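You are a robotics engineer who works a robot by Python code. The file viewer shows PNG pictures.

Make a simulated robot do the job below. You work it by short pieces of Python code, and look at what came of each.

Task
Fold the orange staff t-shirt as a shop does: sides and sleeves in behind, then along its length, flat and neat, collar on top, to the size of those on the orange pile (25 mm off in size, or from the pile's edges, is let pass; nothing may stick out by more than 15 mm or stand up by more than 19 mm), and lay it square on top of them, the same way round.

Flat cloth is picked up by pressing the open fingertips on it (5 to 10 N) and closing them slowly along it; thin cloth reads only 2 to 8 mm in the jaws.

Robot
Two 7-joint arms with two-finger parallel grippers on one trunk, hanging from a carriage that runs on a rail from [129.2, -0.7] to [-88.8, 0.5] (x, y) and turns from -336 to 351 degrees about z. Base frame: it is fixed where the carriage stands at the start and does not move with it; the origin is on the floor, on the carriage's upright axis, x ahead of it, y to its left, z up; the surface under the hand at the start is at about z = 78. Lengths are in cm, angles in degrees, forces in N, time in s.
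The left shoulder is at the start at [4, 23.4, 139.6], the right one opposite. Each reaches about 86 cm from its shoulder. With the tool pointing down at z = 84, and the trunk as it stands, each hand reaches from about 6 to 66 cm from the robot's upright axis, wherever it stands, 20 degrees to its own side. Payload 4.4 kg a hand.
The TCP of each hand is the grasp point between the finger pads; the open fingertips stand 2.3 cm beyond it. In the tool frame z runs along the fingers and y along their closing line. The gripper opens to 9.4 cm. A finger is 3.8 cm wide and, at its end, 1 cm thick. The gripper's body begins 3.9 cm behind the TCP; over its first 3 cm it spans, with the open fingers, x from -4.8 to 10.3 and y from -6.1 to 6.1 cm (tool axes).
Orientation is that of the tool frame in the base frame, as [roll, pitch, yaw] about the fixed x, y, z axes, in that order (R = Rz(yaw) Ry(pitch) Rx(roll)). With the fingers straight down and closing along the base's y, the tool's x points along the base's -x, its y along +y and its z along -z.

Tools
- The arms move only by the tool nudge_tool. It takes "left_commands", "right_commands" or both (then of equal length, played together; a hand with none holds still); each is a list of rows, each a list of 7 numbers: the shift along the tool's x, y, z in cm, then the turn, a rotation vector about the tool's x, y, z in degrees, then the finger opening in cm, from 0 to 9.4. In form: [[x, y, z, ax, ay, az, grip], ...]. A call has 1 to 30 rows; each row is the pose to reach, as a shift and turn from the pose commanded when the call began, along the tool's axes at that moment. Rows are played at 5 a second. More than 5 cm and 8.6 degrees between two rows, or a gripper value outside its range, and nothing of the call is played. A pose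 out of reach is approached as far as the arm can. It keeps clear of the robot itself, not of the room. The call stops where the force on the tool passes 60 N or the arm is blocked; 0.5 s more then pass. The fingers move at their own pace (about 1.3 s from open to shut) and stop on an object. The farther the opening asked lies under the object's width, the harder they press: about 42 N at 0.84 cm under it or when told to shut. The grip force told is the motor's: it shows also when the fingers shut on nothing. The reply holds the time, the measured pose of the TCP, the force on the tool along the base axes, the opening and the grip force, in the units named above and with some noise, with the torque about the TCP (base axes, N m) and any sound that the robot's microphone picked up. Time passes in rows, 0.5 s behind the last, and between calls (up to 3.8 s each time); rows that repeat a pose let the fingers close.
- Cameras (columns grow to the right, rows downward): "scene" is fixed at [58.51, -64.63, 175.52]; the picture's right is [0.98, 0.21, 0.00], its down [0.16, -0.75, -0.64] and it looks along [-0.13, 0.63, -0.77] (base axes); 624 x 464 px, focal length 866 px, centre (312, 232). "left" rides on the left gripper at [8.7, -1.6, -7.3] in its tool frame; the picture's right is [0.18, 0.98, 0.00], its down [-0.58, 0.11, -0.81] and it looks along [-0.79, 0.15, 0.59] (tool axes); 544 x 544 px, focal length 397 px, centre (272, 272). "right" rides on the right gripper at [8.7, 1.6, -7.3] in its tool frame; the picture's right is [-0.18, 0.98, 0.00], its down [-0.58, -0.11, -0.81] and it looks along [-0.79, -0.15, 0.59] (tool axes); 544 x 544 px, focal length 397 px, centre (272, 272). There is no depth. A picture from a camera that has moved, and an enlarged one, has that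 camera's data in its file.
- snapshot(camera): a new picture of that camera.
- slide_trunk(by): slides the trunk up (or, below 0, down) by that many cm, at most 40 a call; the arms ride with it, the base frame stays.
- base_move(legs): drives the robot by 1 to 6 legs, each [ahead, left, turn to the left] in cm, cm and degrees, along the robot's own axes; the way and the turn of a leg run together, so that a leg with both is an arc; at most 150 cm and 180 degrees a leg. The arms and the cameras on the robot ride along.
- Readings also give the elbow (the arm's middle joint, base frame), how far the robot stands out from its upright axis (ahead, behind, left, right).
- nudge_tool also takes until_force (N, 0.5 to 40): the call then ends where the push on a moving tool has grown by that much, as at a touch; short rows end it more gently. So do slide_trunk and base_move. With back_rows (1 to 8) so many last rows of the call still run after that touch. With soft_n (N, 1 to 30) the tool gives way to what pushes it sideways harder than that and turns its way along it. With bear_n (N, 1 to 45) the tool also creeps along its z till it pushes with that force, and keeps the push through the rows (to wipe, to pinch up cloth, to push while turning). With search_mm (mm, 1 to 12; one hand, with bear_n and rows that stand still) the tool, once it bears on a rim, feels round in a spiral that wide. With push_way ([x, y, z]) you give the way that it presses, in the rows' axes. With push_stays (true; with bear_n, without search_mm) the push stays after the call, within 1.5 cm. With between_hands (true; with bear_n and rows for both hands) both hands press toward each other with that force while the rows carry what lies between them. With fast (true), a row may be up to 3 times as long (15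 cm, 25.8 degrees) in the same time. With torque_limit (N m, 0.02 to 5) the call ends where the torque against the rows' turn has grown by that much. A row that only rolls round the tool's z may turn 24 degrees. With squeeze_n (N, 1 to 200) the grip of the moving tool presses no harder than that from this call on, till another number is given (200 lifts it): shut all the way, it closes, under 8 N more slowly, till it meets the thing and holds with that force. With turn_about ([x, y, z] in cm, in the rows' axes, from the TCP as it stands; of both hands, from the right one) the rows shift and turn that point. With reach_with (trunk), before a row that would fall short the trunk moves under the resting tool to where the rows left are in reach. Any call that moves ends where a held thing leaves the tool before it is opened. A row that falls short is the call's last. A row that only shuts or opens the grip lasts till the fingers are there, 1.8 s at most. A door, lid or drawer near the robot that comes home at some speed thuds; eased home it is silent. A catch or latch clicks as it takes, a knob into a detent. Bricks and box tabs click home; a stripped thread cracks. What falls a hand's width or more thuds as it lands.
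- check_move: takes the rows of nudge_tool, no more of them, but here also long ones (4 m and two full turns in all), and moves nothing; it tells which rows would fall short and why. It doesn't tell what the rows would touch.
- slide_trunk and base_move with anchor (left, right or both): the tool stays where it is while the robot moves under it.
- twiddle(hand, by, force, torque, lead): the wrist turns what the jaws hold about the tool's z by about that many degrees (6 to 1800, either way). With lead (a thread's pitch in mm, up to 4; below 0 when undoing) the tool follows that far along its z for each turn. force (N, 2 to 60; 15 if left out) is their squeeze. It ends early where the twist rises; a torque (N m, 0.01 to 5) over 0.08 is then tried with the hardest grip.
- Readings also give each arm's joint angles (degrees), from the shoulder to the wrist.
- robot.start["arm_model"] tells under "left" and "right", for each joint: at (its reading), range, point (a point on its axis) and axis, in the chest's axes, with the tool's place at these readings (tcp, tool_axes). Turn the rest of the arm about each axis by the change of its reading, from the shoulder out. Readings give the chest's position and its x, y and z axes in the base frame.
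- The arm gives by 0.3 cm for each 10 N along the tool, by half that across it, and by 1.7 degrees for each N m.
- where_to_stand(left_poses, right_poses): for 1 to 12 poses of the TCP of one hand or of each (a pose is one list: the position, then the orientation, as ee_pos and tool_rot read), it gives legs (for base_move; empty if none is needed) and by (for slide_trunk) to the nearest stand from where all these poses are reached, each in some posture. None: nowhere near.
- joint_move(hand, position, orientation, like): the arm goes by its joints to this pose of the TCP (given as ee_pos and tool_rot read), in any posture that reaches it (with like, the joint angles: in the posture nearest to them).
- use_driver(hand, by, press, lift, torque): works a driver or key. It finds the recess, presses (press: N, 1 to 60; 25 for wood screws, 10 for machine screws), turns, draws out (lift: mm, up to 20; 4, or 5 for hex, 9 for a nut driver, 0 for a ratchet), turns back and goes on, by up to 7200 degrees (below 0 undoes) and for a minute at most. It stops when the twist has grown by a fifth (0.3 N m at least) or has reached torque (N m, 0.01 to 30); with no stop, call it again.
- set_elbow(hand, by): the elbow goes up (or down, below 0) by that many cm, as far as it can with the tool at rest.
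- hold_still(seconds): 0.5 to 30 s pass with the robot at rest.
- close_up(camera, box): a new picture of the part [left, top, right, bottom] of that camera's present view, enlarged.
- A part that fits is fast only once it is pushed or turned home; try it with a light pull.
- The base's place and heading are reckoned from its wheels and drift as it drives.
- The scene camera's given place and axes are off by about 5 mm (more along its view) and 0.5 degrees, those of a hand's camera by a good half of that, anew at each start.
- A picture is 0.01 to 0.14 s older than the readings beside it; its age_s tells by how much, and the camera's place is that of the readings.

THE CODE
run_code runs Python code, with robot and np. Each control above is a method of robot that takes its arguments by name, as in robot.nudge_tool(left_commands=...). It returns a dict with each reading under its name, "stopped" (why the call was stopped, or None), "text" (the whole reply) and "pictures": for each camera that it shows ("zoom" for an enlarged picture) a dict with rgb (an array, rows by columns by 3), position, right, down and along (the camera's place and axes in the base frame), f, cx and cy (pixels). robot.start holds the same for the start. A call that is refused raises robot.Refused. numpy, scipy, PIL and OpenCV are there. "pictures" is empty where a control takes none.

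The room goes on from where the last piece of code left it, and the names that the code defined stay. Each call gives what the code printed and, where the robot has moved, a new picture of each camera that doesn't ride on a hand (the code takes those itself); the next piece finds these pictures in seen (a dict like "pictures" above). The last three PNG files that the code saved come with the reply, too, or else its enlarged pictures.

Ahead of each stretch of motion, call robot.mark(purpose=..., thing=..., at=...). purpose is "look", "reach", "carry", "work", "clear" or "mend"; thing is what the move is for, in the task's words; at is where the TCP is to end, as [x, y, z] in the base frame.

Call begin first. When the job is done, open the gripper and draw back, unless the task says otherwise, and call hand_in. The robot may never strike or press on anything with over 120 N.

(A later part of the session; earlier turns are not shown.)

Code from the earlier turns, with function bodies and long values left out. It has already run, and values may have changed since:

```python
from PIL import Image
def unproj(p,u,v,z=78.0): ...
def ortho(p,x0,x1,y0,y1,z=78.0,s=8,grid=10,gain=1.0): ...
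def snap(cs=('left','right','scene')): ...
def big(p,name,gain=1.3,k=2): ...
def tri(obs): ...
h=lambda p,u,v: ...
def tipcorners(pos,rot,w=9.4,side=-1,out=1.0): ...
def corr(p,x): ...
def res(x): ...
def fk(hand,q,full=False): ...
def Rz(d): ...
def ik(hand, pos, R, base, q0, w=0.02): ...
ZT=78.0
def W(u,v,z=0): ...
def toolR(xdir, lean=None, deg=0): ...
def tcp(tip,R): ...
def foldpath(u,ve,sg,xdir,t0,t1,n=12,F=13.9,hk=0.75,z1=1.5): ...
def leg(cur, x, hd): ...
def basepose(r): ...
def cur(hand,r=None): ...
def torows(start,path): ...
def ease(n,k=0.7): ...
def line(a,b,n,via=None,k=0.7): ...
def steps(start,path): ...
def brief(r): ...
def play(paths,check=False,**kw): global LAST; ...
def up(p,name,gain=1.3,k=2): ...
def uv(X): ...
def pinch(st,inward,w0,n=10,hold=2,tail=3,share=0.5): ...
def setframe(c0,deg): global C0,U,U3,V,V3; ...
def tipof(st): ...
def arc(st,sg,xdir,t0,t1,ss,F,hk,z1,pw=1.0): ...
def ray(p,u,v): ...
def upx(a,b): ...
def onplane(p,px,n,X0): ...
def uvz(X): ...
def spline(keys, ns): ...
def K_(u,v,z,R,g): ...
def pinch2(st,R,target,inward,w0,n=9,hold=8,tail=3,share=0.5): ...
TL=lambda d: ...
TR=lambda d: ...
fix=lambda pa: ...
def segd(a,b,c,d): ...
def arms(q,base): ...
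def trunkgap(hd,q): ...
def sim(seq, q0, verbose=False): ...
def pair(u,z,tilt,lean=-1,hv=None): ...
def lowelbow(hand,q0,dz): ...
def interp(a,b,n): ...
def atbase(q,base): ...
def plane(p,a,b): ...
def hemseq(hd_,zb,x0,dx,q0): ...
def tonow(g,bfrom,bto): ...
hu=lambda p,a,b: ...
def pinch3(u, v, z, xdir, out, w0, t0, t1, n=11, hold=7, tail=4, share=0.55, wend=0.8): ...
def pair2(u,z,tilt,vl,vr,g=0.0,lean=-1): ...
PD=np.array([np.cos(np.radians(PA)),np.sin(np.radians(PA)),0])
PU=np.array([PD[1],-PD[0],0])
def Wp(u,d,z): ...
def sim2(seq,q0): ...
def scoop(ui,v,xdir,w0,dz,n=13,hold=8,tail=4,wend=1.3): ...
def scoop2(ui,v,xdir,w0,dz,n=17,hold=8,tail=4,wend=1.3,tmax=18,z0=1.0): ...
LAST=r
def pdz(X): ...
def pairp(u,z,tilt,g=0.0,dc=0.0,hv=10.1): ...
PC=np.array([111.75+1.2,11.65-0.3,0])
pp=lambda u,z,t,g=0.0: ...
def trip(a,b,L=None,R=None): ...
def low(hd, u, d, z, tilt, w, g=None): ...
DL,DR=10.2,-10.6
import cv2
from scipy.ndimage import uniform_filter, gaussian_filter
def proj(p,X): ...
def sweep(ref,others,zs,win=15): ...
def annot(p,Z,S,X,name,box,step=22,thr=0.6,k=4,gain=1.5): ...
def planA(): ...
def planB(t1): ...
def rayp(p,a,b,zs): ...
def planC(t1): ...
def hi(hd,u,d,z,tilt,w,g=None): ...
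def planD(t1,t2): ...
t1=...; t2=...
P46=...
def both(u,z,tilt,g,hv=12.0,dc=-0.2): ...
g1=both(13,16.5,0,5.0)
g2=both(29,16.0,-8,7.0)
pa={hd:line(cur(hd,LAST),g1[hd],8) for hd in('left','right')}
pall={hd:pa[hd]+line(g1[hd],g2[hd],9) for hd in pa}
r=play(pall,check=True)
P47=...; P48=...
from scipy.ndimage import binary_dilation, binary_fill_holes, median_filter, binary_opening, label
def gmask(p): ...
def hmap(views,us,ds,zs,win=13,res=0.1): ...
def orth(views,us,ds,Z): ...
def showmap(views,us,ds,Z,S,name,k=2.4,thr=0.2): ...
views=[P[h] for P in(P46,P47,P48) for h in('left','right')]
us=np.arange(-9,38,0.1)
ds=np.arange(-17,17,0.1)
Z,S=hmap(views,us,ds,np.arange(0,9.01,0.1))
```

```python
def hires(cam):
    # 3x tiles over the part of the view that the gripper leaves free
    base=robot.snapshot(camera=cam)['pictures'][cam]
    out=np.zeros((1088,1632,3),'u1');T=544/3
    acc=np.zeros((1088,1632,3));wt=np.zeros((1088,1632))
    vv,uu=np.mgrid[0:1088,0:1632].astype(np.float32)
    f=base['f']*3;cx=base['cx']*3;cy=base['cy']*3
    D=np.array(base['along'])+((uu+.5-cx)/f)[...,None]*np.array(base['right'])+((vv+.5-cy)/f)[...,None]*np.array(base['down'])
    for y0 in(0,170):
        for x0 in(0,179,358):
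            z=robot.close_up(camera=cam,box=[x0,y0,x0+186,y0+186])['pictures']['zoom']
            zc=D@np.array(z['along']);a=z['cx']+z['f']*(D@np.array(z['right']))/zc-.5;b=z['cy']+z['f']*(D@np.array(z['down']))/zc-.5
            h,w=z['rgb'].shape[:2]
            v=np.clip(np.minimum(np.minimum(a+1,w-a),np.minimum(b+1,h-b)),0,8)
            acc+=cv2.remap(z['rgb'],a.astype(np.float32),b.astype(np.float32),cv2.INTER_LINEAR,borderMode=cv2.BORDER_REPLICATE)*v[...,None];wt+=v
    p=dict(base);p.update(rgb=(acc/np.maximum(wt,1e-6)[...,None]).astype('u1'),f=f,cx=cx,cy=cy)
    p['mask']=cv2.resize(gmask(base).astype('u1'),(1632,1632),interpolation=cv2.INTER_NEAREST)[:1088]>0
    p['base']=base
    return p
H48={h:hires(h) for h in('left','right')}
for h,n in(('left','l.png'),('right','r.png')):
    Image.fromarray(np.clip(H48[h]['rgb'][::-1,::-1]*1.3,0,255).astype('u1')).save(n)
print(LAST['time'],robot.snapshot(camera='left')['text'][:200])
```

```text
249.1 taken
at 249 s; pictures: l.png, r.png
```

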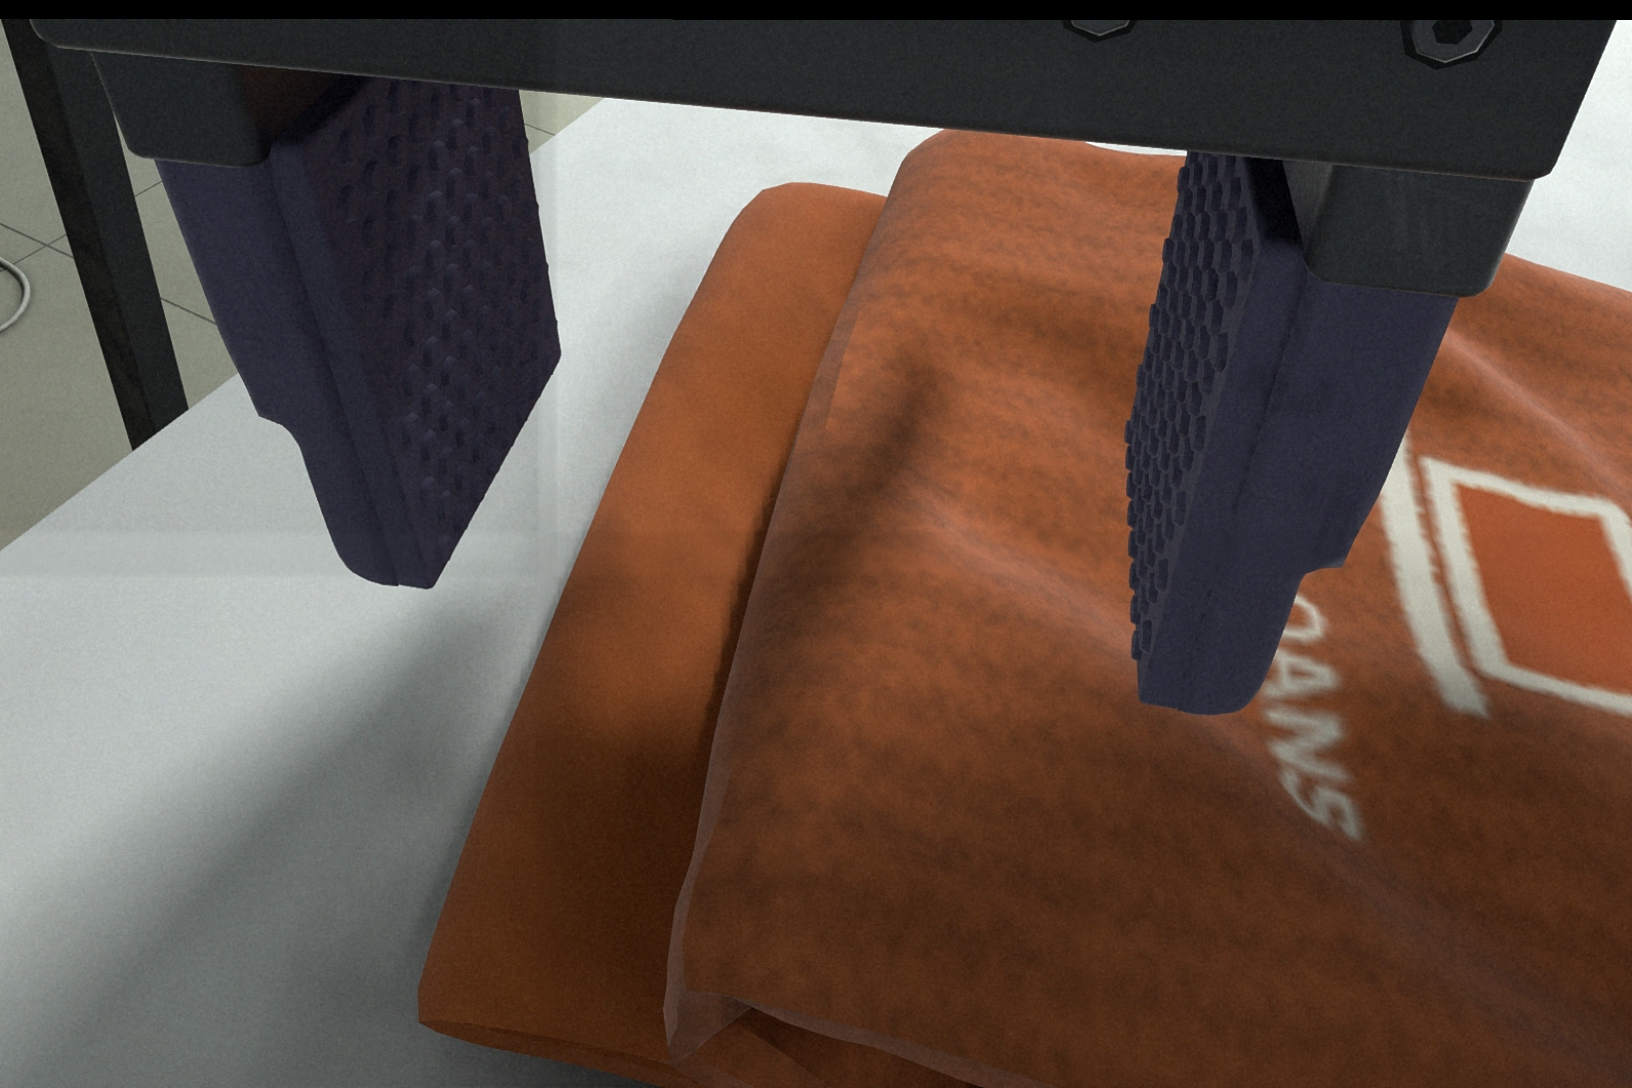

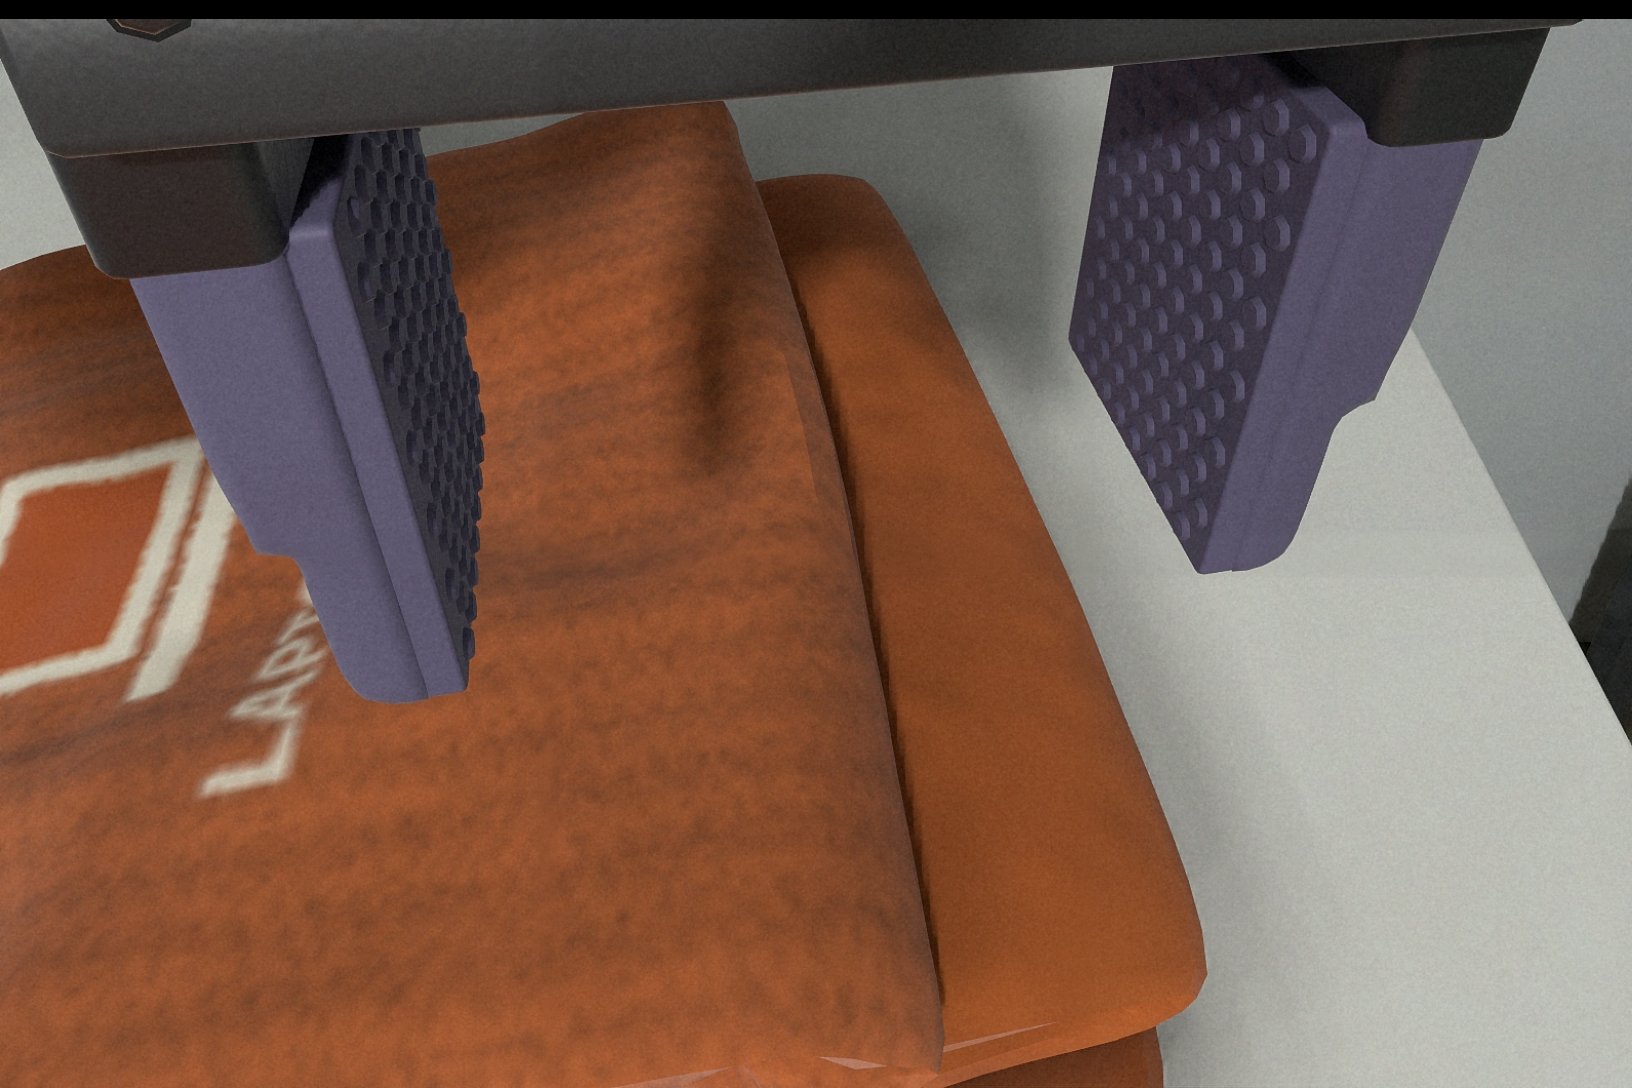

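```python
am=robot.start['arm_model']
print([j['range'] for j in am['left']['joints']] if 'joints' in am['left'] else am['left'])
for t in (-25,-35,-45,-55):
    ks=[both(32,9,t*0.8,5,10.3),both(28.5,5.2,t,3,10.3),both(33.5,5.6,t,3,10.3)]
    pa={hd:spline([cur(hd,LAST)]+[k[hd] for k in ks],[8,4,4]) for hd in('left','right')}
    print('tilt',t);r=play(pa,check=True)
```

```text
{'at': [42.1, 23.76, -29.96, 87.81, 40.47, -113.81, 28.89], 'range': [[-66.0, 170.0], [-23.0, 147.0], [-147.0, 147.0], [2.0, 144.0], [-164.0, 164.0], [-115.0, 115.0], [-172.0, 172.0]], 'point': [[4.0, 16.14, 0.0], [4.0, 23.44, 0.0], [10.89, 27.96, -7.63], [29.41, 37.09, -24.08], [39.57, 33.81, -22.03], [57.3, 24.04, -13.07], [57.3, 24.04, -18.57]], 'axis': [[0.0, -1.0, 0.0], [0.742, 0.0, 0.6704], [-0.6136, -0.4029, 0.6791], [-0.1366, -0.7929, -0.5938], [-0.8006, 0.4413, -0.4052], [-0.4825, -0.8759, -0.0006], [-0.0017, 0.0002, 1.0]], 'slides': [False, False, False, False, False, False, False], 'tcp': [57.32, 24.04, -29.27], 'tool_axes': [[-1.0, -0.0007, -0.0017], [-0.0007, 1.0, -0.0002], [0.0017, -0.0002, -1.0]]}
tilt -25
left steps (np.float64(1.72), np.float64(1.99))
right steps (np.float64(1.72), np.float64(1.95))
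every row is in reach
tilt -35
left steps (np.float64(1.72), np.float64(3.33))
right steps (np.float64(1.72), np.float64(3.29))
every row is in reach
tilt -45
left steps (np.float64(1.73), np.float64(4.68))
right steps (np.float64(1.73), np.float64(4.65))
left hand would fall short: row 15, 16 (row 15: the arm is stretched; short by 1.0 cm and 0.0 degrees; the last pose is in reach with the trunk moved by -10.0 cm; with reach_with the robot looks for a place from which the rows are in reach)
right hand would fall short: row 11, 12, 13, 14, 15, 16 (row 11: the arm would meet the robot's body; short by 1.4 cm and 2.0 degrees; the last pose is in reach with the trunk moved by -10.0 cm; with reach_with the robot looks for a place from which the rows are in reach)
tilt -55
left steps (np.float64(1.75), np.float64(6.04))
right steps (np.float64(1.75), np.float64(6.0))
left hand would fall short: row 10, 11, 12, 13, 14, 15, 16 (row 10: the arm is stretched; short by 0.3 cm and 1.0 degrees; the last pose is in reach with the trunk moved by -15.0 cm; with reach_with the robot looks for a place from which the rows are in reach)
right hand would fall short: row 9, 10, 11, 12, 13, 14, 15, 16 (row 9: the arm is stretched; short by 0.7 cm and 2.0 degrees; the last pose is in reach with the trunk moved by -15.0 cm; with reach_with the robot looks for a place from which the rows are in reach)
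at 249 s; pictures: scene
```

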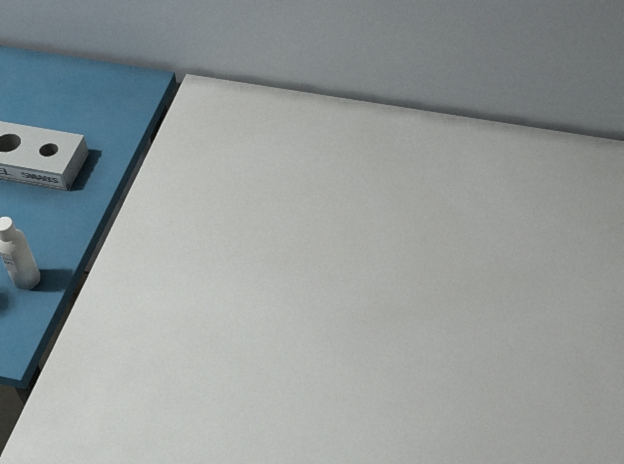

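```python
DL2,DR2=10.2,-10.6
g={'left':low('left',29.6,DL2,10.2,-35,4.6),'right':low('right',29.2,DR2,10.2,-35,4.6)}
pa={hd:line(cur(hd,LAST),g[hd],9) for hd in g}
r=play(pa,check=True)
if 'every row' in r['text']:
    robot.mark(purpose='reach',thing='folded end of the orange t-shirt',at=g['left'][0].round(1).tolist())
    play(pa)
    H49={h:hires(h) for h in('left','right')}
    for h,n in(('left','l.png'),('right','r.png')):
        Image.fromarray(np.clip(H49[h]['rgb'][::-1,::-1]*1.3,0,255).astype('u1')).save(n)
```

```text
left steps (np.float64(1.31), np.float64(4.18))
right steps (np.float64(1.28), np.float64(4.15))
every row is in reach
left steps (np.float64(1.31), np.float64(4.18))
right steps (np.float64(1.28), np.float64(4.15))
t 251.4 stopped None
left [130.29, -18.32, 88.73] [-144.9, 0.0, 13.1] F [2.8, -1.5, 2.1] w 4.64 gf 0.1 q [4.5, 9.8, -37.9, 57.9, 29.3, -87.5, -65.5] el [139.1, -3.0, 122.7]
right [109.95, -22.59, 88.79] [145.1, 0.0, -166.9] F [-0.5, 0.8, -0.4] w 4.62 gf 0.1 q [5.1, -3.2, -34.9, 50.3, 19.8, -86.2, -61.1] el [93.1, -14.8, 122.7]
["left joints allow a turn about the tool's z of: [120.0, -200.0]", "right joints allow a turn about the tool's z of: [80.0, -120.0]"]
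at 251 s; pictures: scene, l.png, r.png
```

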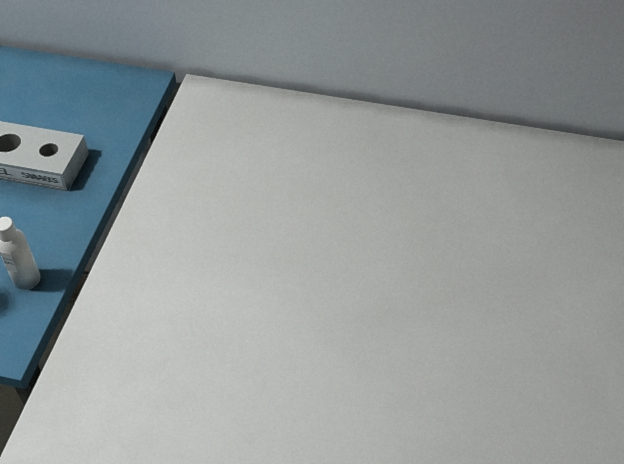

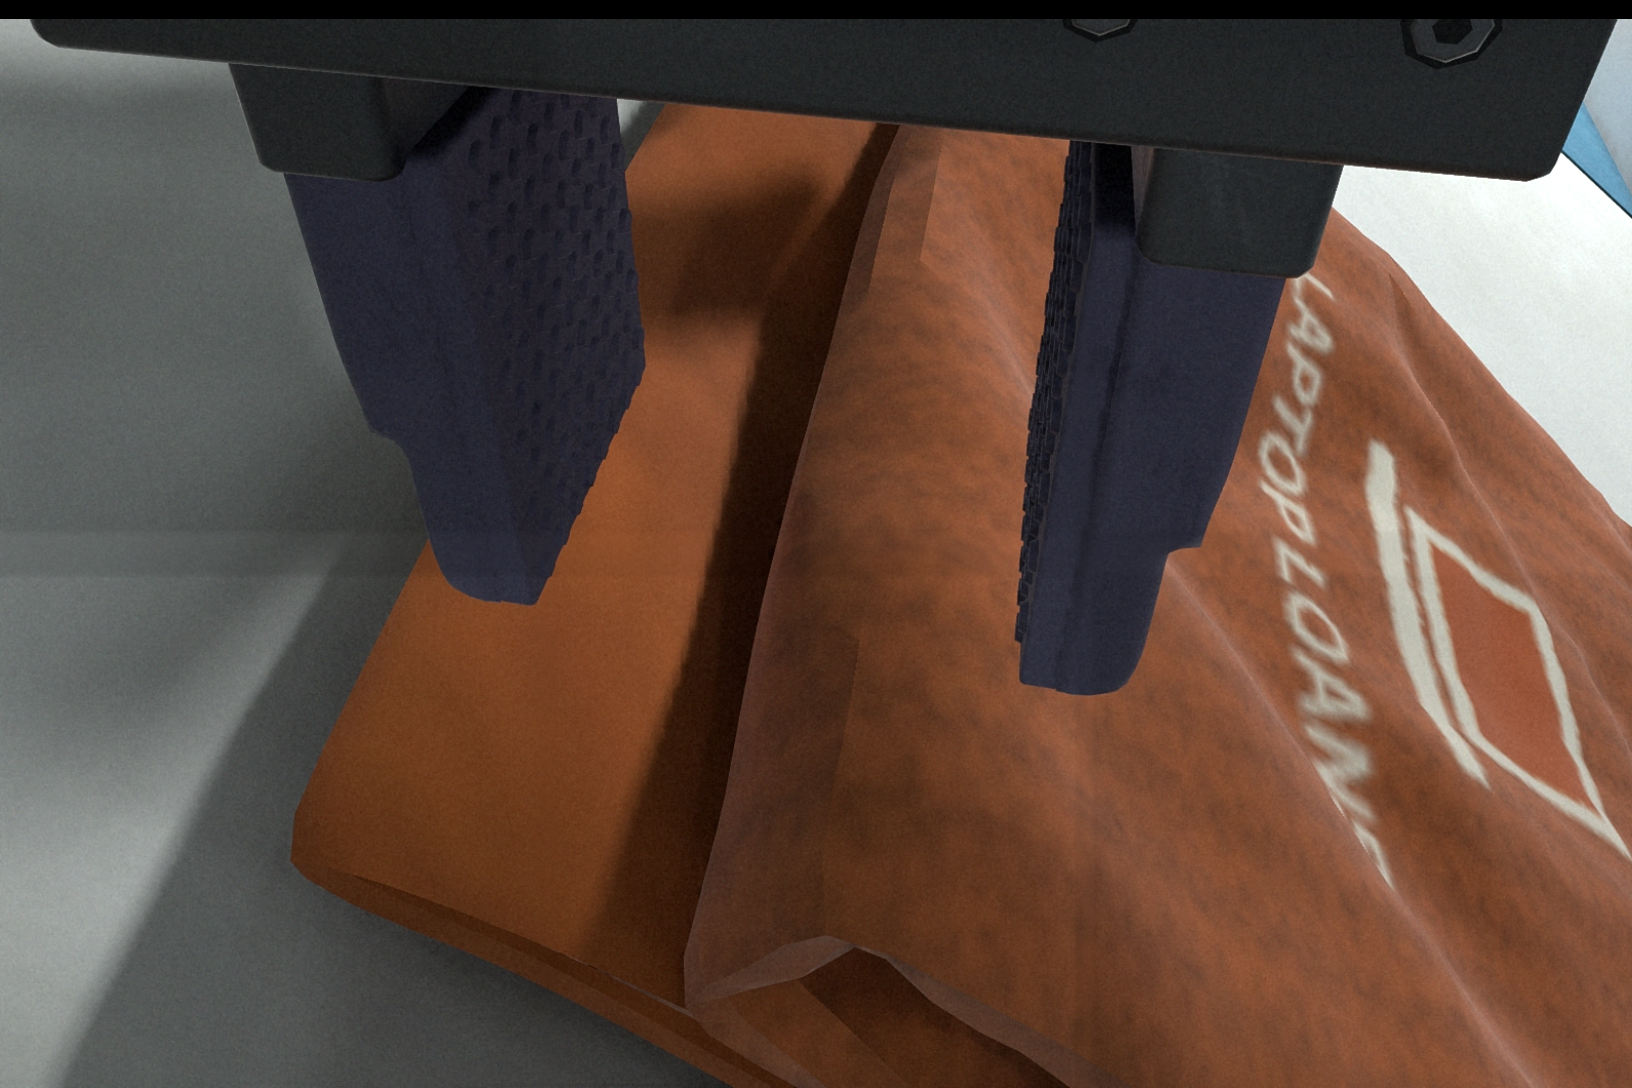

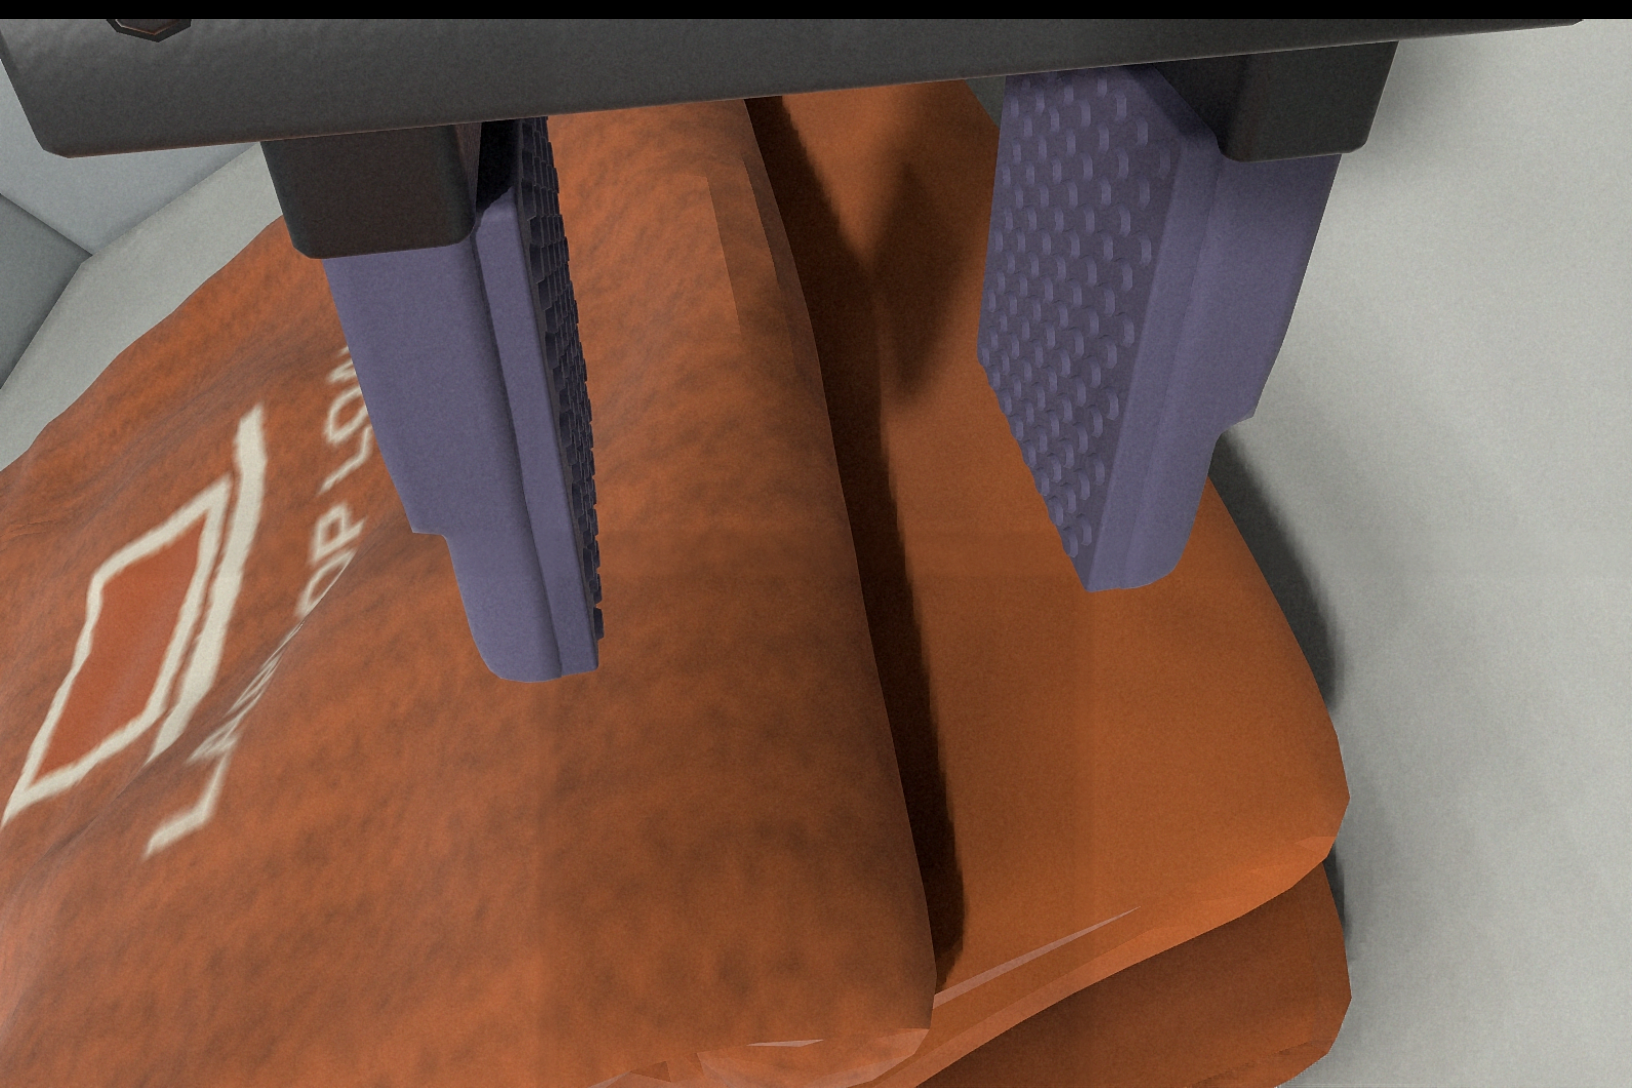

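```python
def hmap2(pa_,pb_,us,ds,zs,win=21,s1=1.0,s2=5.0,sm=3):
    U,D=np.meshgrid(us,ds,indexing='ij');B0=PC+U[...,None]*PU+D[...,None]*PD
    vs=[pa_,pb_]
    G=[cv2.GaussianBlur(np.log(p['rgb'][...,0].astype(np.float32)+8),(0,0),1.5) for p in vs];M=[(~p['mask']).astype(np.float32) for p in vs]
    S=[]
    for z in zs:
        X=B0+np.array([0,0,ZT+z]);F=[];V=1
        for p,g,m in zip(vs,G,M):
            a,b=proj(p,X);a=(a-.5).astype(np.float32);b=(b-.5).astype(np.float32)
            w=cv2.remap(g,a,b,cv2.INTER_LINEAR,borderMode=cv2.BORDER_REPLICATE);v=cv2.remap(m,a,b,cv2.INTER_NEAREST,borderValue=0)
            f=cv2.GaussianBlur(w,(0,0),s1)-cv2.GaussianBlur(w,(0,0),s2);F.append(np.tanh(f/0.03));V=V*(cv2.blur(v,(win,win))>0.97)
        c=cv2.blur(F[0]*F[1],(win,win))/np.sqrt(cv2.blur(F[0]**2,(win,win))*cv2.blur(F[1]**2,(win,win))+1e-9)
        S.append(cv2.GaussianBlur((c*V).astype(np.float32),(0,0),sm))
    S=np.array(S);return np.array(zs)[S.argmax(0)],S.max(0)
def table(Z,S,us,ds,ul,dl,thr=0.4):
    print('   u\\d '+' '.join('%5.1f'%d for d in dl))
    for u_ in ul:
        i=np.abs(us-u_).argmin()
        print('%6.1f '%u_+' '.join(('%5.1f'%Z[i,np.abs(ds-d).argmin()] if S[i,np.abs(ds-d).argmin()]>thr else '    .') for d in dl))
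us=np.arange(14,36,0.06)
for h,dd,dl in(('left',np.arange(-4,15,0.06),np.arange(-2,14,1.5)),('right',np.arange(-15,4,0.06),np.arange(-13.5,3,1.5))):
    Z,S=hmap2(H48[h],H49[h],us,dd,np.arange(2,9,0.05),win=17)
    print(h);table(Z,S,us,dd,list(np.arange(16,27,2))+list(np.arange(27,31,0.5))+[31,32,33,34],dl)
hh=lambda p,a,b:(p,1632-a,1088-b)
def T(*o):
    X,e=tri([hh(*x) for x in o]);return pdz(X),e
print('L fold corner',T((H48['left'],670,1058),(H49['left'],688,1008)))
print('L pile corner',T((H48['left'],419,1022),(H49['left'],291,860)))
print('L top notch',T((H48['left'],735,998),(H49['left'],857,947)))
print('R fold corner',T((H48['right'],941,1072),(H49['right'],930,1028)))
print('R pile sliver',T((H48['right'],1058,1022),(H49['right'],1143,905)))
print('R pile corner',T((H48['right'],1207,970),(H49['right'],1350,797)))
```

```text
left
   u\d  -2.0  -0.5   1.0   2.5   4.0   5.5   7.0   8.5  10.0  11.5  13.0
  16.0     .   6.8   5.6   5.7   8.7   6.2   5.9   5.6     .     .     .
  18.0     .     .     .     .   5.9   5.8   5.7   8.7     .     .     .
  20.0     .     .     .     .     .   2.5     .   6.2   7.0     .     .
  22.0     .     .     .     .     .     .     .   7.0   7.0   7.1     .
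  24.0     .     .     .     .     .     .   3.5   7.0   6.9   7.1     .
  26.0   2.7     .   2.9   3.1     .   2.5     .     .   7.1   7.4     .
  27.0   5.9   5.8   5.4     .     .     .     .     .   7.0   7.5   7.4
  27.5   6.0     .     .     .     .     .     .     .   7.2   7.5   7.4
  28.0   6.1     .     .     .     .     .   6.8   6.2   7.3   7.5   7.4
  28.5   6.2   6.2   6.3     .     .   5.2   6.8   7.2   7.3   7.4   7.4
  29.0   6.2   6.3   6.3   6.3   6.5   6.6     .   7.2   7.2   7.3   7.3
  29.5   4.6   6.4   4.8   5.0   6.4     .     .   6.9   7.3   7.3   7.3
  30.0     .   4.8   4.7   4.9   4.9   4.9   4.8   4.8   4.8   5.0   4.7
  30.5   3.6   2.8   7.0   7.2   3.2   3.4   6.9   7.4   4.8   5.0   3.8
  31.0   3.6   2.9   2.7   3.0   3.2   3.4   3.6   7.4   8.5   8.1   3.8
  32.0     .   3.3   6.7   2.9     .   6.4   4.0   6.1     .   8.3   3.8
  33.0   2.3   3.7   3.0     .     .   8.5     .     .     .   3.0   3.6
  34.0     .     .     .     .   7.4   8.6     .     .     .     .   7.3
right
   u\d -13.5 -12.0 -10.5  -9.0  -7.5  -6.0  -4.5  -3.0  -1.5   0.0   1.5
  16.0     .     .     .   7.4   7.3   7.9   8.8   5.9   5.9     .     .
  18.0     .     .   7.6   7.4   7.4   7.0     .     .     .     .     .
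  20.0     .     .   7.3   7.3   7.3     .   2.0     .     .     .     .
  22.0     .   7.3   7.0   7.0   7.0     .     .     .     .     .     .
  24.0     .   7.2   7.1   7.0     .     .     .     .     .     .     .
  26.0   8.0   7.3   7.2     .     .     .     .     .   4.6     .   5.9
  27.0   7.2   7.2   7.1   6.8   4.2   6.6   6.5   6.3   6.1   5.9   6.0
  27.5   6.9   7.1   7.1   6.9   6.8   6.7   6.6   6.4   6.2     .     .
  28.0   6.7   6.7   6.8   6.8   6.7   6.7   6.6   6.4   6.3   6.4     .
  28.5   7.4   6.6   6.8   5.0   6.6   6.5   6.5   6.4   6.3   6.4   6.6
  29.0     .   4.2   4.5   4.6   4.6   6.5   6.5   6.3   6.4   6.4   6.5
  29.5   4.1   3.9   3.8     .   4.6   4.6   4.6   4.6   4.6   4.5   4.5
  30.0   4.3   3.9   3.8   3.6   3.5   3.5   7.1   7.3   7.3   2.4   4.7
  30.5   4.9   3.8   3.6   3.5   3.5   3.5   3.3   7.3   7.4   7.2   3.0
  31.0   3.3   6.2   2.0   4.7   3.6   3.5   3.8   3.4   7.5     .   2.9
  32.0   2.6   3.7   7.1     .     .     .   7.2   7.1   7.3   2.3   2.7
  33.0   2.4   2.7   3.1     .   8.0   7.4   7.3   6.8     .   3.4   2.6
  34.0   2.4     .     .     .     .     .     .     .     .     .   4.0
L fold corner (array([29.46, 13.43,  4.4 ]), [0.08, 0.08])
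L pile corner (array([33.85, 13.16,  2.4 ]), [0.02, 0.02])
L top notch (array([28.68, 13.06,  6.44]), [0.01, 0.01])
R fold corner (array([ 28.96, -14.1 ,   4.79]), [0.02, 0.02])
R pile sliver (array([ 31.13, -13.15,   2.77]), [0.0, 0.0])
R pile corner (array([ 33.9 , -12.99,   2.61]), [0.05, 0.05])
at 251 s; pictures: none, as the robot has not moved
```

```python
UL,UR=28.8,28.1
def planE():
    out={}
    s35=np.sin(np.radians(35))
    for hd,u0,d0 in(('left',UL,DL2),('right',UR,DR2)):
        a=line(cur(hd,LAST),low(hd,u0,d0,4.42+4.7*s35,-35,4.7),6)
        for w in (4.3,3.9,3.5,3.1,2.7,2.35,2.0,1.65,1.3):
            a.append(low(hd,u0,d0,4.42+w*s35,-35,w))
        a+=[low(hd,u0,d0,5.15,-35,0.95,0.0),low(hd,u0,d0,5.2,-35,0.6,0.0)]+[low(hd,u0,d0,5.25,-35,0.5,0.0)]*3
        out[hd]=a
    return out
pa=planE()
r=play(pa,check=True)
if 'every row' in r['text']:
    robot.mark(purpose='reach',thing='folded end of the orange t-shirt',at=pa['left'][-1][0].round(1).tolist())
    play(pa)
    H50={h:hires(h) for h in('left','right')}
    for h,n in(('left','l.png'),('right','r.png')):
        Image.fromarray(np.clip(H50[h]['rgb'][::-1,::-1]*1.4,0,255).astype('u1')).save(n)
    for hd in('left','right'): print(hd,pdz(tipof(cur(hd,LAST))),pdz(tipof(pa[hd][-1])))
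```

```text
left steps (np.float64(0.71), np.float64(0.03))
right steps (np.float64(0.74), np.float64(0.03))
every row is in reach
left steps (np.float64(0.71), np.float64(0.03))
right steps (np.float64(0.74), np.float64(0.03))
t 255.8 stopped None
left [129.73, -15.98, 85.0] [-145.3, 0.0, 12.7] F [3.2, -3.3, 2.1] w 0.0 gf 32.5 q [5.1, 7.1, -38.8, 47.3, 28.4, -79.0, -68.4] el [137.4, -3.8, 122.6]
right [109.24, -19.99, 84.92] [145.1, 0.0, -166.9] F [-0.4, 3.3, 0.9] w 0.0 gf 32.6 q [6.9, -5.9, -35.1, 36.7, 19.6, -75.8, -63.6] el [95.1, -15.5, 123.1]
["left joints allow a turn about the tool's z of: [110.0, -240.0]", "right joints allow a turn about the tool's z of: [80.0, -120.0]"]
left [29.09 10.21  5.11] [29.   10.2   5.11]
right [ 28.39 -10.67   5.03] [ 28.3  -10.6    5.11]
at 256 s; pictures: scene, l.png, r.png
```

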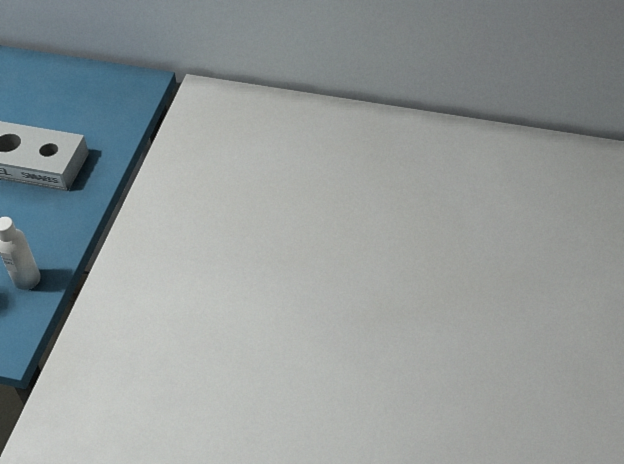

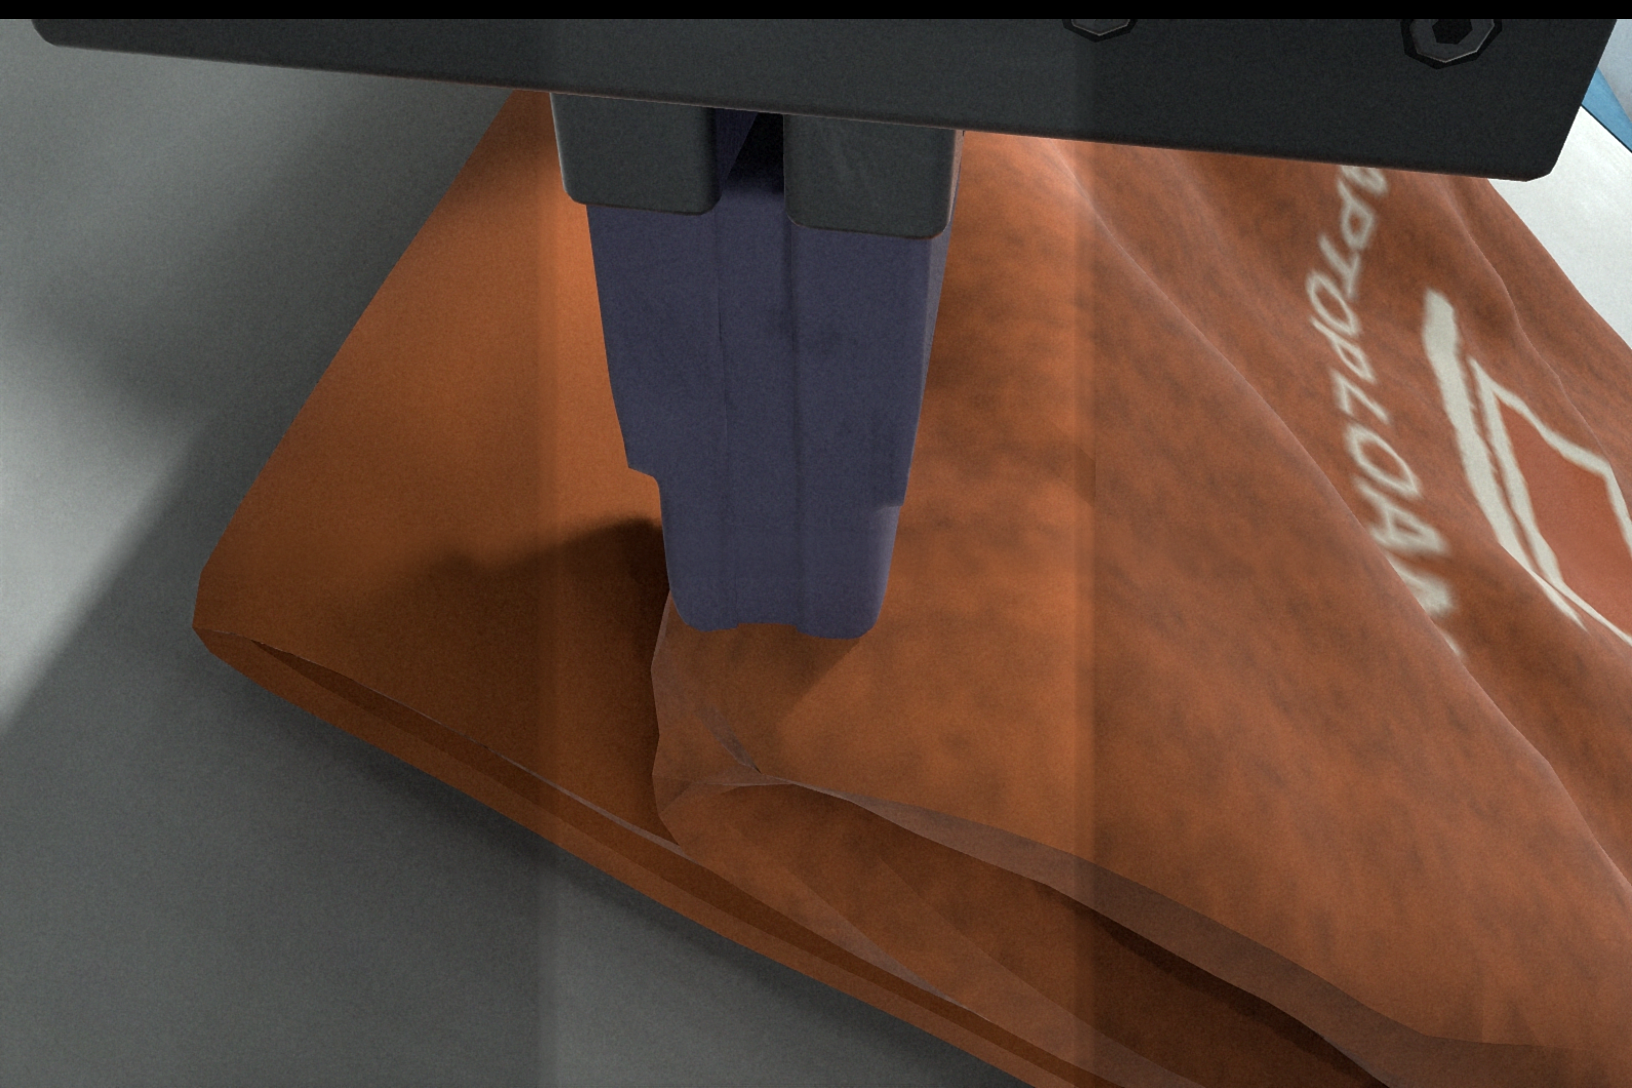

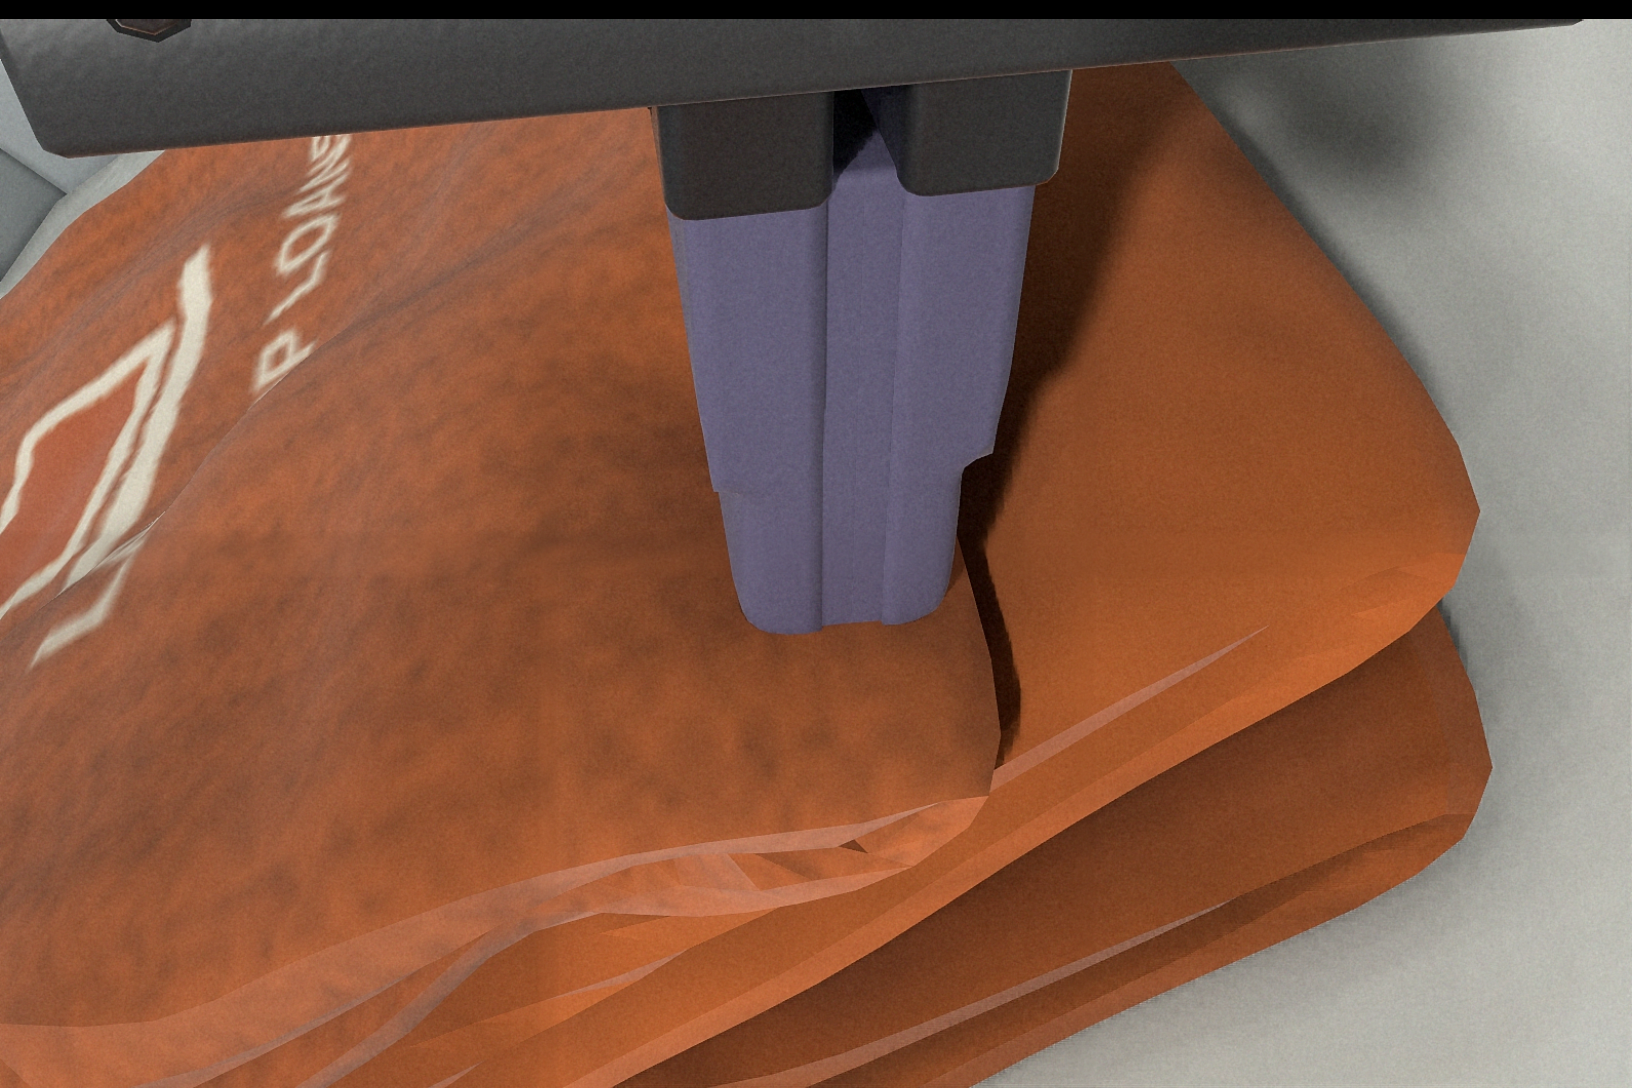

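```python
print('L pile corner',T((H50['left'],193,627),(H49['left'],291,860)))
print('L fold corner',T((H50['left'],680,845),(H49['left'],690,1014)))
print('R pile sliver',T((H50['right'],1268,627),(H49['right'],1143,905)))
print('R pile corner',T((H50['right'],1479,510),(H49['right'],1350,797)))
print('R lower pile corner',T((H50['right'],1492,768),(H49['right'],1352,997)))
def rayh(p,a,b,zs):
    u_,v_=1632-a,1088-b
    d=np.array(p['along'])+np.array(p['right'])*(u_-p['cx'])/p['f']+np.array(p['down'])*(v_-p['cy'])/p['f'];o=np.array(p['position'])
    return [pdz(o+d*(ZT+z-o[2])/d[2]).tolist() for z in zs]
print('L sliver',rayh(H50['left'],680,845,[2.6,3,3.4,3.8]),rayh(H49['left'],690,1012,[2.6,3,3.4,3.8]))
print('R sliver',rayh(H50['right'],995,775,[2.6,3,3.4,3.8]),rayh(H49['right'],937,998,[2.6,3,3.4,3.8]))
print('L fold',rayh(H50['left'],652,670,[3.5,4,4.5]),'R fold',rayh(H50['right'],990,660,[3.5,4,4.5]))
us=np.arange(22,36,0.05)
for h,dd,dl in(('left',np.arange(2,15,0.05),np.arange(4,14,1.0)),('right',np.arange(-15,-2,0.05),np.arange(-13,-3,1.0))):
    Z,S=hmap2(H49[h],H50[h],us,dd,np.arange(1.5,8,0.05),win=31,s1=2,s2=10)
    print(h);table(Z,S,us,dd,np.arange(29,34.1,0.5),dl,0.3)
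```

```text
L pile corner (array([33.8 , 13.04,  2.1 ]), [0.03, 0.03])
L fold corner (array([28.13, 12.44,  1.66]), [0.02, 0.02])
R pile sliver (array([ 31.77, -14.09,   4.71]), [0.15, 0.15])
R pile corner (array([ 33.91, -13.12,   2.8 ]), [0.0, 0.0])
R lower pile corner (array([ 32.67, -14.49,   1.32]), [0.05, 0.05])
L sliver [[28.55, 12.95, 2.6], [28.72, 13.17, 3.0], [28.89, 13.38, 3.4], [29.06, 13.59, 3.8]] [[28.56, 12.79, 2.6], [28.75, 12.96, 3.0], [28.94, 13.12, 3.4], [29.13, 13.29, 3.8]]
R sliver [[28.5, -13.01, 2.6], [28.64, -13.24, 3.0], [28.79, -13.47, 3.4], [28.93, -13.7, 3.8]] [[28.09, -12.97, 2.6], [28.28, -13.13, 3.0], [28.47, -13.3, 3.4], [28.66, -13.47, 3.8]]
L fold [[29.76, 11.94, 3.5], [29.93, 12.28, 4.0], [30.1, 12.62, 4.5]] R fold [[29.16, -12.41, 3.5], [29.33, -12.75, 4.0], [29.49, -13.09, 4.5]]
left
   u\d   4.0   5.0   6.0   7.0   8.0   9.0  10.0  11.0  12.0  13.0
  29.0     .     .     .     .     .     .     .     .   1.9     .
  29.5     .     .     .     .     .     .     .   1.5   1.8   4.2
  30.0     .     .     .     .     .     .     .   1.8   2.6   4.7
  30.5     .     .     .     .     .     .     .   1.5     .     .
  31.0     .     .     .     .     .   1.8     .     .     .     .
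  31.5     .     .     .     .     .     .   3.0   4.0   1.8     .
  32.0     .     .     .     .     .     .   2.3   4.2   5.2     .
  32.5     .     .     .     .     .     .   2.3   3.7   5.6   6.5
  33.0     .     .     .     .     .     .   2.2   3.6   2.2   7.0
  33.5     .     .     .     .     .     .   2.1     .     .     .
  34.0     .     .     .     .     .     .     .     .     .     .
right
   u\d -13.0 -12.0 -11.0 -10.0  -9.0  -8.0  -7.0  -6.0  -5.0  -4.0
  29.0   1.5   1.5     .     .     .     .     .     .     .     .
  29.5   1.5   1.5   1.5   1.5     .     .     .     .     .     .
  30.0   1.6   1.5   2.5   1.6     .     .     .     .     .     .
  30.5   1.6   3.8   3.0   2.2     .     .     .     .     .     .
  31.0   1.5   1.5   3.3     .     .     .     .     .     .     .
  31.5   1.5   1.5   3.0     .     .     .     .     .     .     .
  32.0   1.6   1.5   3.2   2.3     .     .     .     .     .     .
  32.5   1.7   1.5   3.2     .     .     .     .     .     .     .
  33.0   1.9   3.5   2.1     .     .     .     .     .     .     .
  33.5   1.9   1.5   2.1     .     .     .     .     .     .     .
  34.0   2.3   1.5     .     .     .     .     .     .     .     .
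at 256 s; pictures: none, as the robot has not moved
```

```python
def lo2(hd,ui,d,zl,tilt,w,g=None):
    # upper finger's inner edge at u=ui, lower finger's inner edge at height zl (tilt<0)
    return low(hd,ui,d,zl+w*np.sin(np.radians(-tilt)),tilt,w,g)
UI={'left':27.6,'right':26.9};DD={'left':DL2,'right':DR2}
pa={}
for hd,u0 in(('left',UL),('right',UR)):
    k=[cur(hd,LAST),low(hd,u0+.3,DD[hd],7.2,-31,1.8),low(hd,UI[hd]+.3,DD[hd],7.8,-24,4.0),lo2(hd,UI[hd],DD[hd],5.4,-20,4.8),lo2(hd,UI[hd],DD[hd],4.2,-20,4.8)]
    pa[hd]=fix(spline(k,[3,3,3,3]))
r=play(pa,check=True)
if 'every row' in r['text']:
    robot.mark(purpose='mend',thing='folded end of the orange t-shirt, gripped anew',at=pa['left'][-1][0].round(1).tolist())
    play(pa,until_force=8)
    if LAST['stopped'] is None:
        z=[[0,0,0,0,0,0,4.8]]*7
        LAST=robot.nudge_tool(left_commands=z,right_commands=z,bear_n=5);brief(LAST)
    for hd in('left','right'):
        st=cur(hd,LAST);sg=np.sign(st[1][:,1]@PU)
        print(hd,'lower',pdz(tipof(st)+sg*st[1][:,1]*st[2]/2),'upper',pdz(tipof(st)-sg*st[1][:,1]*st[2]/2))
    H51={h:hires(h) for h in('left','right')}
    for h,n in(('left','l.png'),('right','r.png')):
        Image.fromarray(np.clip(H51[h]['rgb'][::-1,::-1]*1.4,0,255).astype('u1')).resize((1224,816),Image.LANCZOS).save(n)
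```

```text
left steps (np.float64(0.84), np.float64(2.63))
right steps (np.float64(0.87), np.float64(2.62))
every row is in reach
left steps (np.float64(0.84), np.float64(2.63))
right steps (np.float64(0.87), np.float64(2.62))
t 258.7 stopped None
left [129.8, -16.2, 85.15] [-159.6, 0.2, 13.0] F [2.9, -1.5, 2.0] w 4.64 gf 0.3 q [-1.5, 11.4, -39.7, 60.9, 21.9, -70.2, -62.2] el [139.1, 1.0, 122.5]
right [109.37, -20.12, 85.2] [159.6, -0.2, -167.1] F [-1.6, 2.7, 0.3] w 4.67 gf 0.0 q [-0.9, -1.3, -38.3, 53.5, 11.7, -70.1, -56.1] el [91.1, -11.2, 122.2]
["left joints allow a turn about the tool's z of: [130.0, -160.0]", "right joints allow a turn about the tool's z of: [80.0, -140.0]"]
t 260.5 stopped None
left [129.77, -16.14, 84.86] [-159.7, 0.3, 13.0] F [2.6, -2.3, 1.4] w 4.64 gf 0.0 q [-1.3, 11.2, -39.7, 59.9, 21.9, -69.6, -62.4] el [139.0, 0.9, 122.5]
right [109.32, -19.73, 83.86] [159.6, -0.2, -167.2] F [-0.4, 0.1, 0.1] w 4.67 gf 0.0 q [0.2, -2.5, -38.4, 48.3, 11.8, -66.6, -56.6] el [92.0, -11.7, 122.3]
["left joints allow a turn about the tool's z of: [130.0, -170.0]", "right joints allow a turn about the tool's z of: [80.0, -130.0]"]
left lower [31.95 10.19  3.9 ] upper [27.6  10.2   5.51]
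right lower [ 30.85 -10.54   2.89] upper [ 26.48 -10.52   4.52]
at 260 s; pictures: scene, l.png, r.png
```

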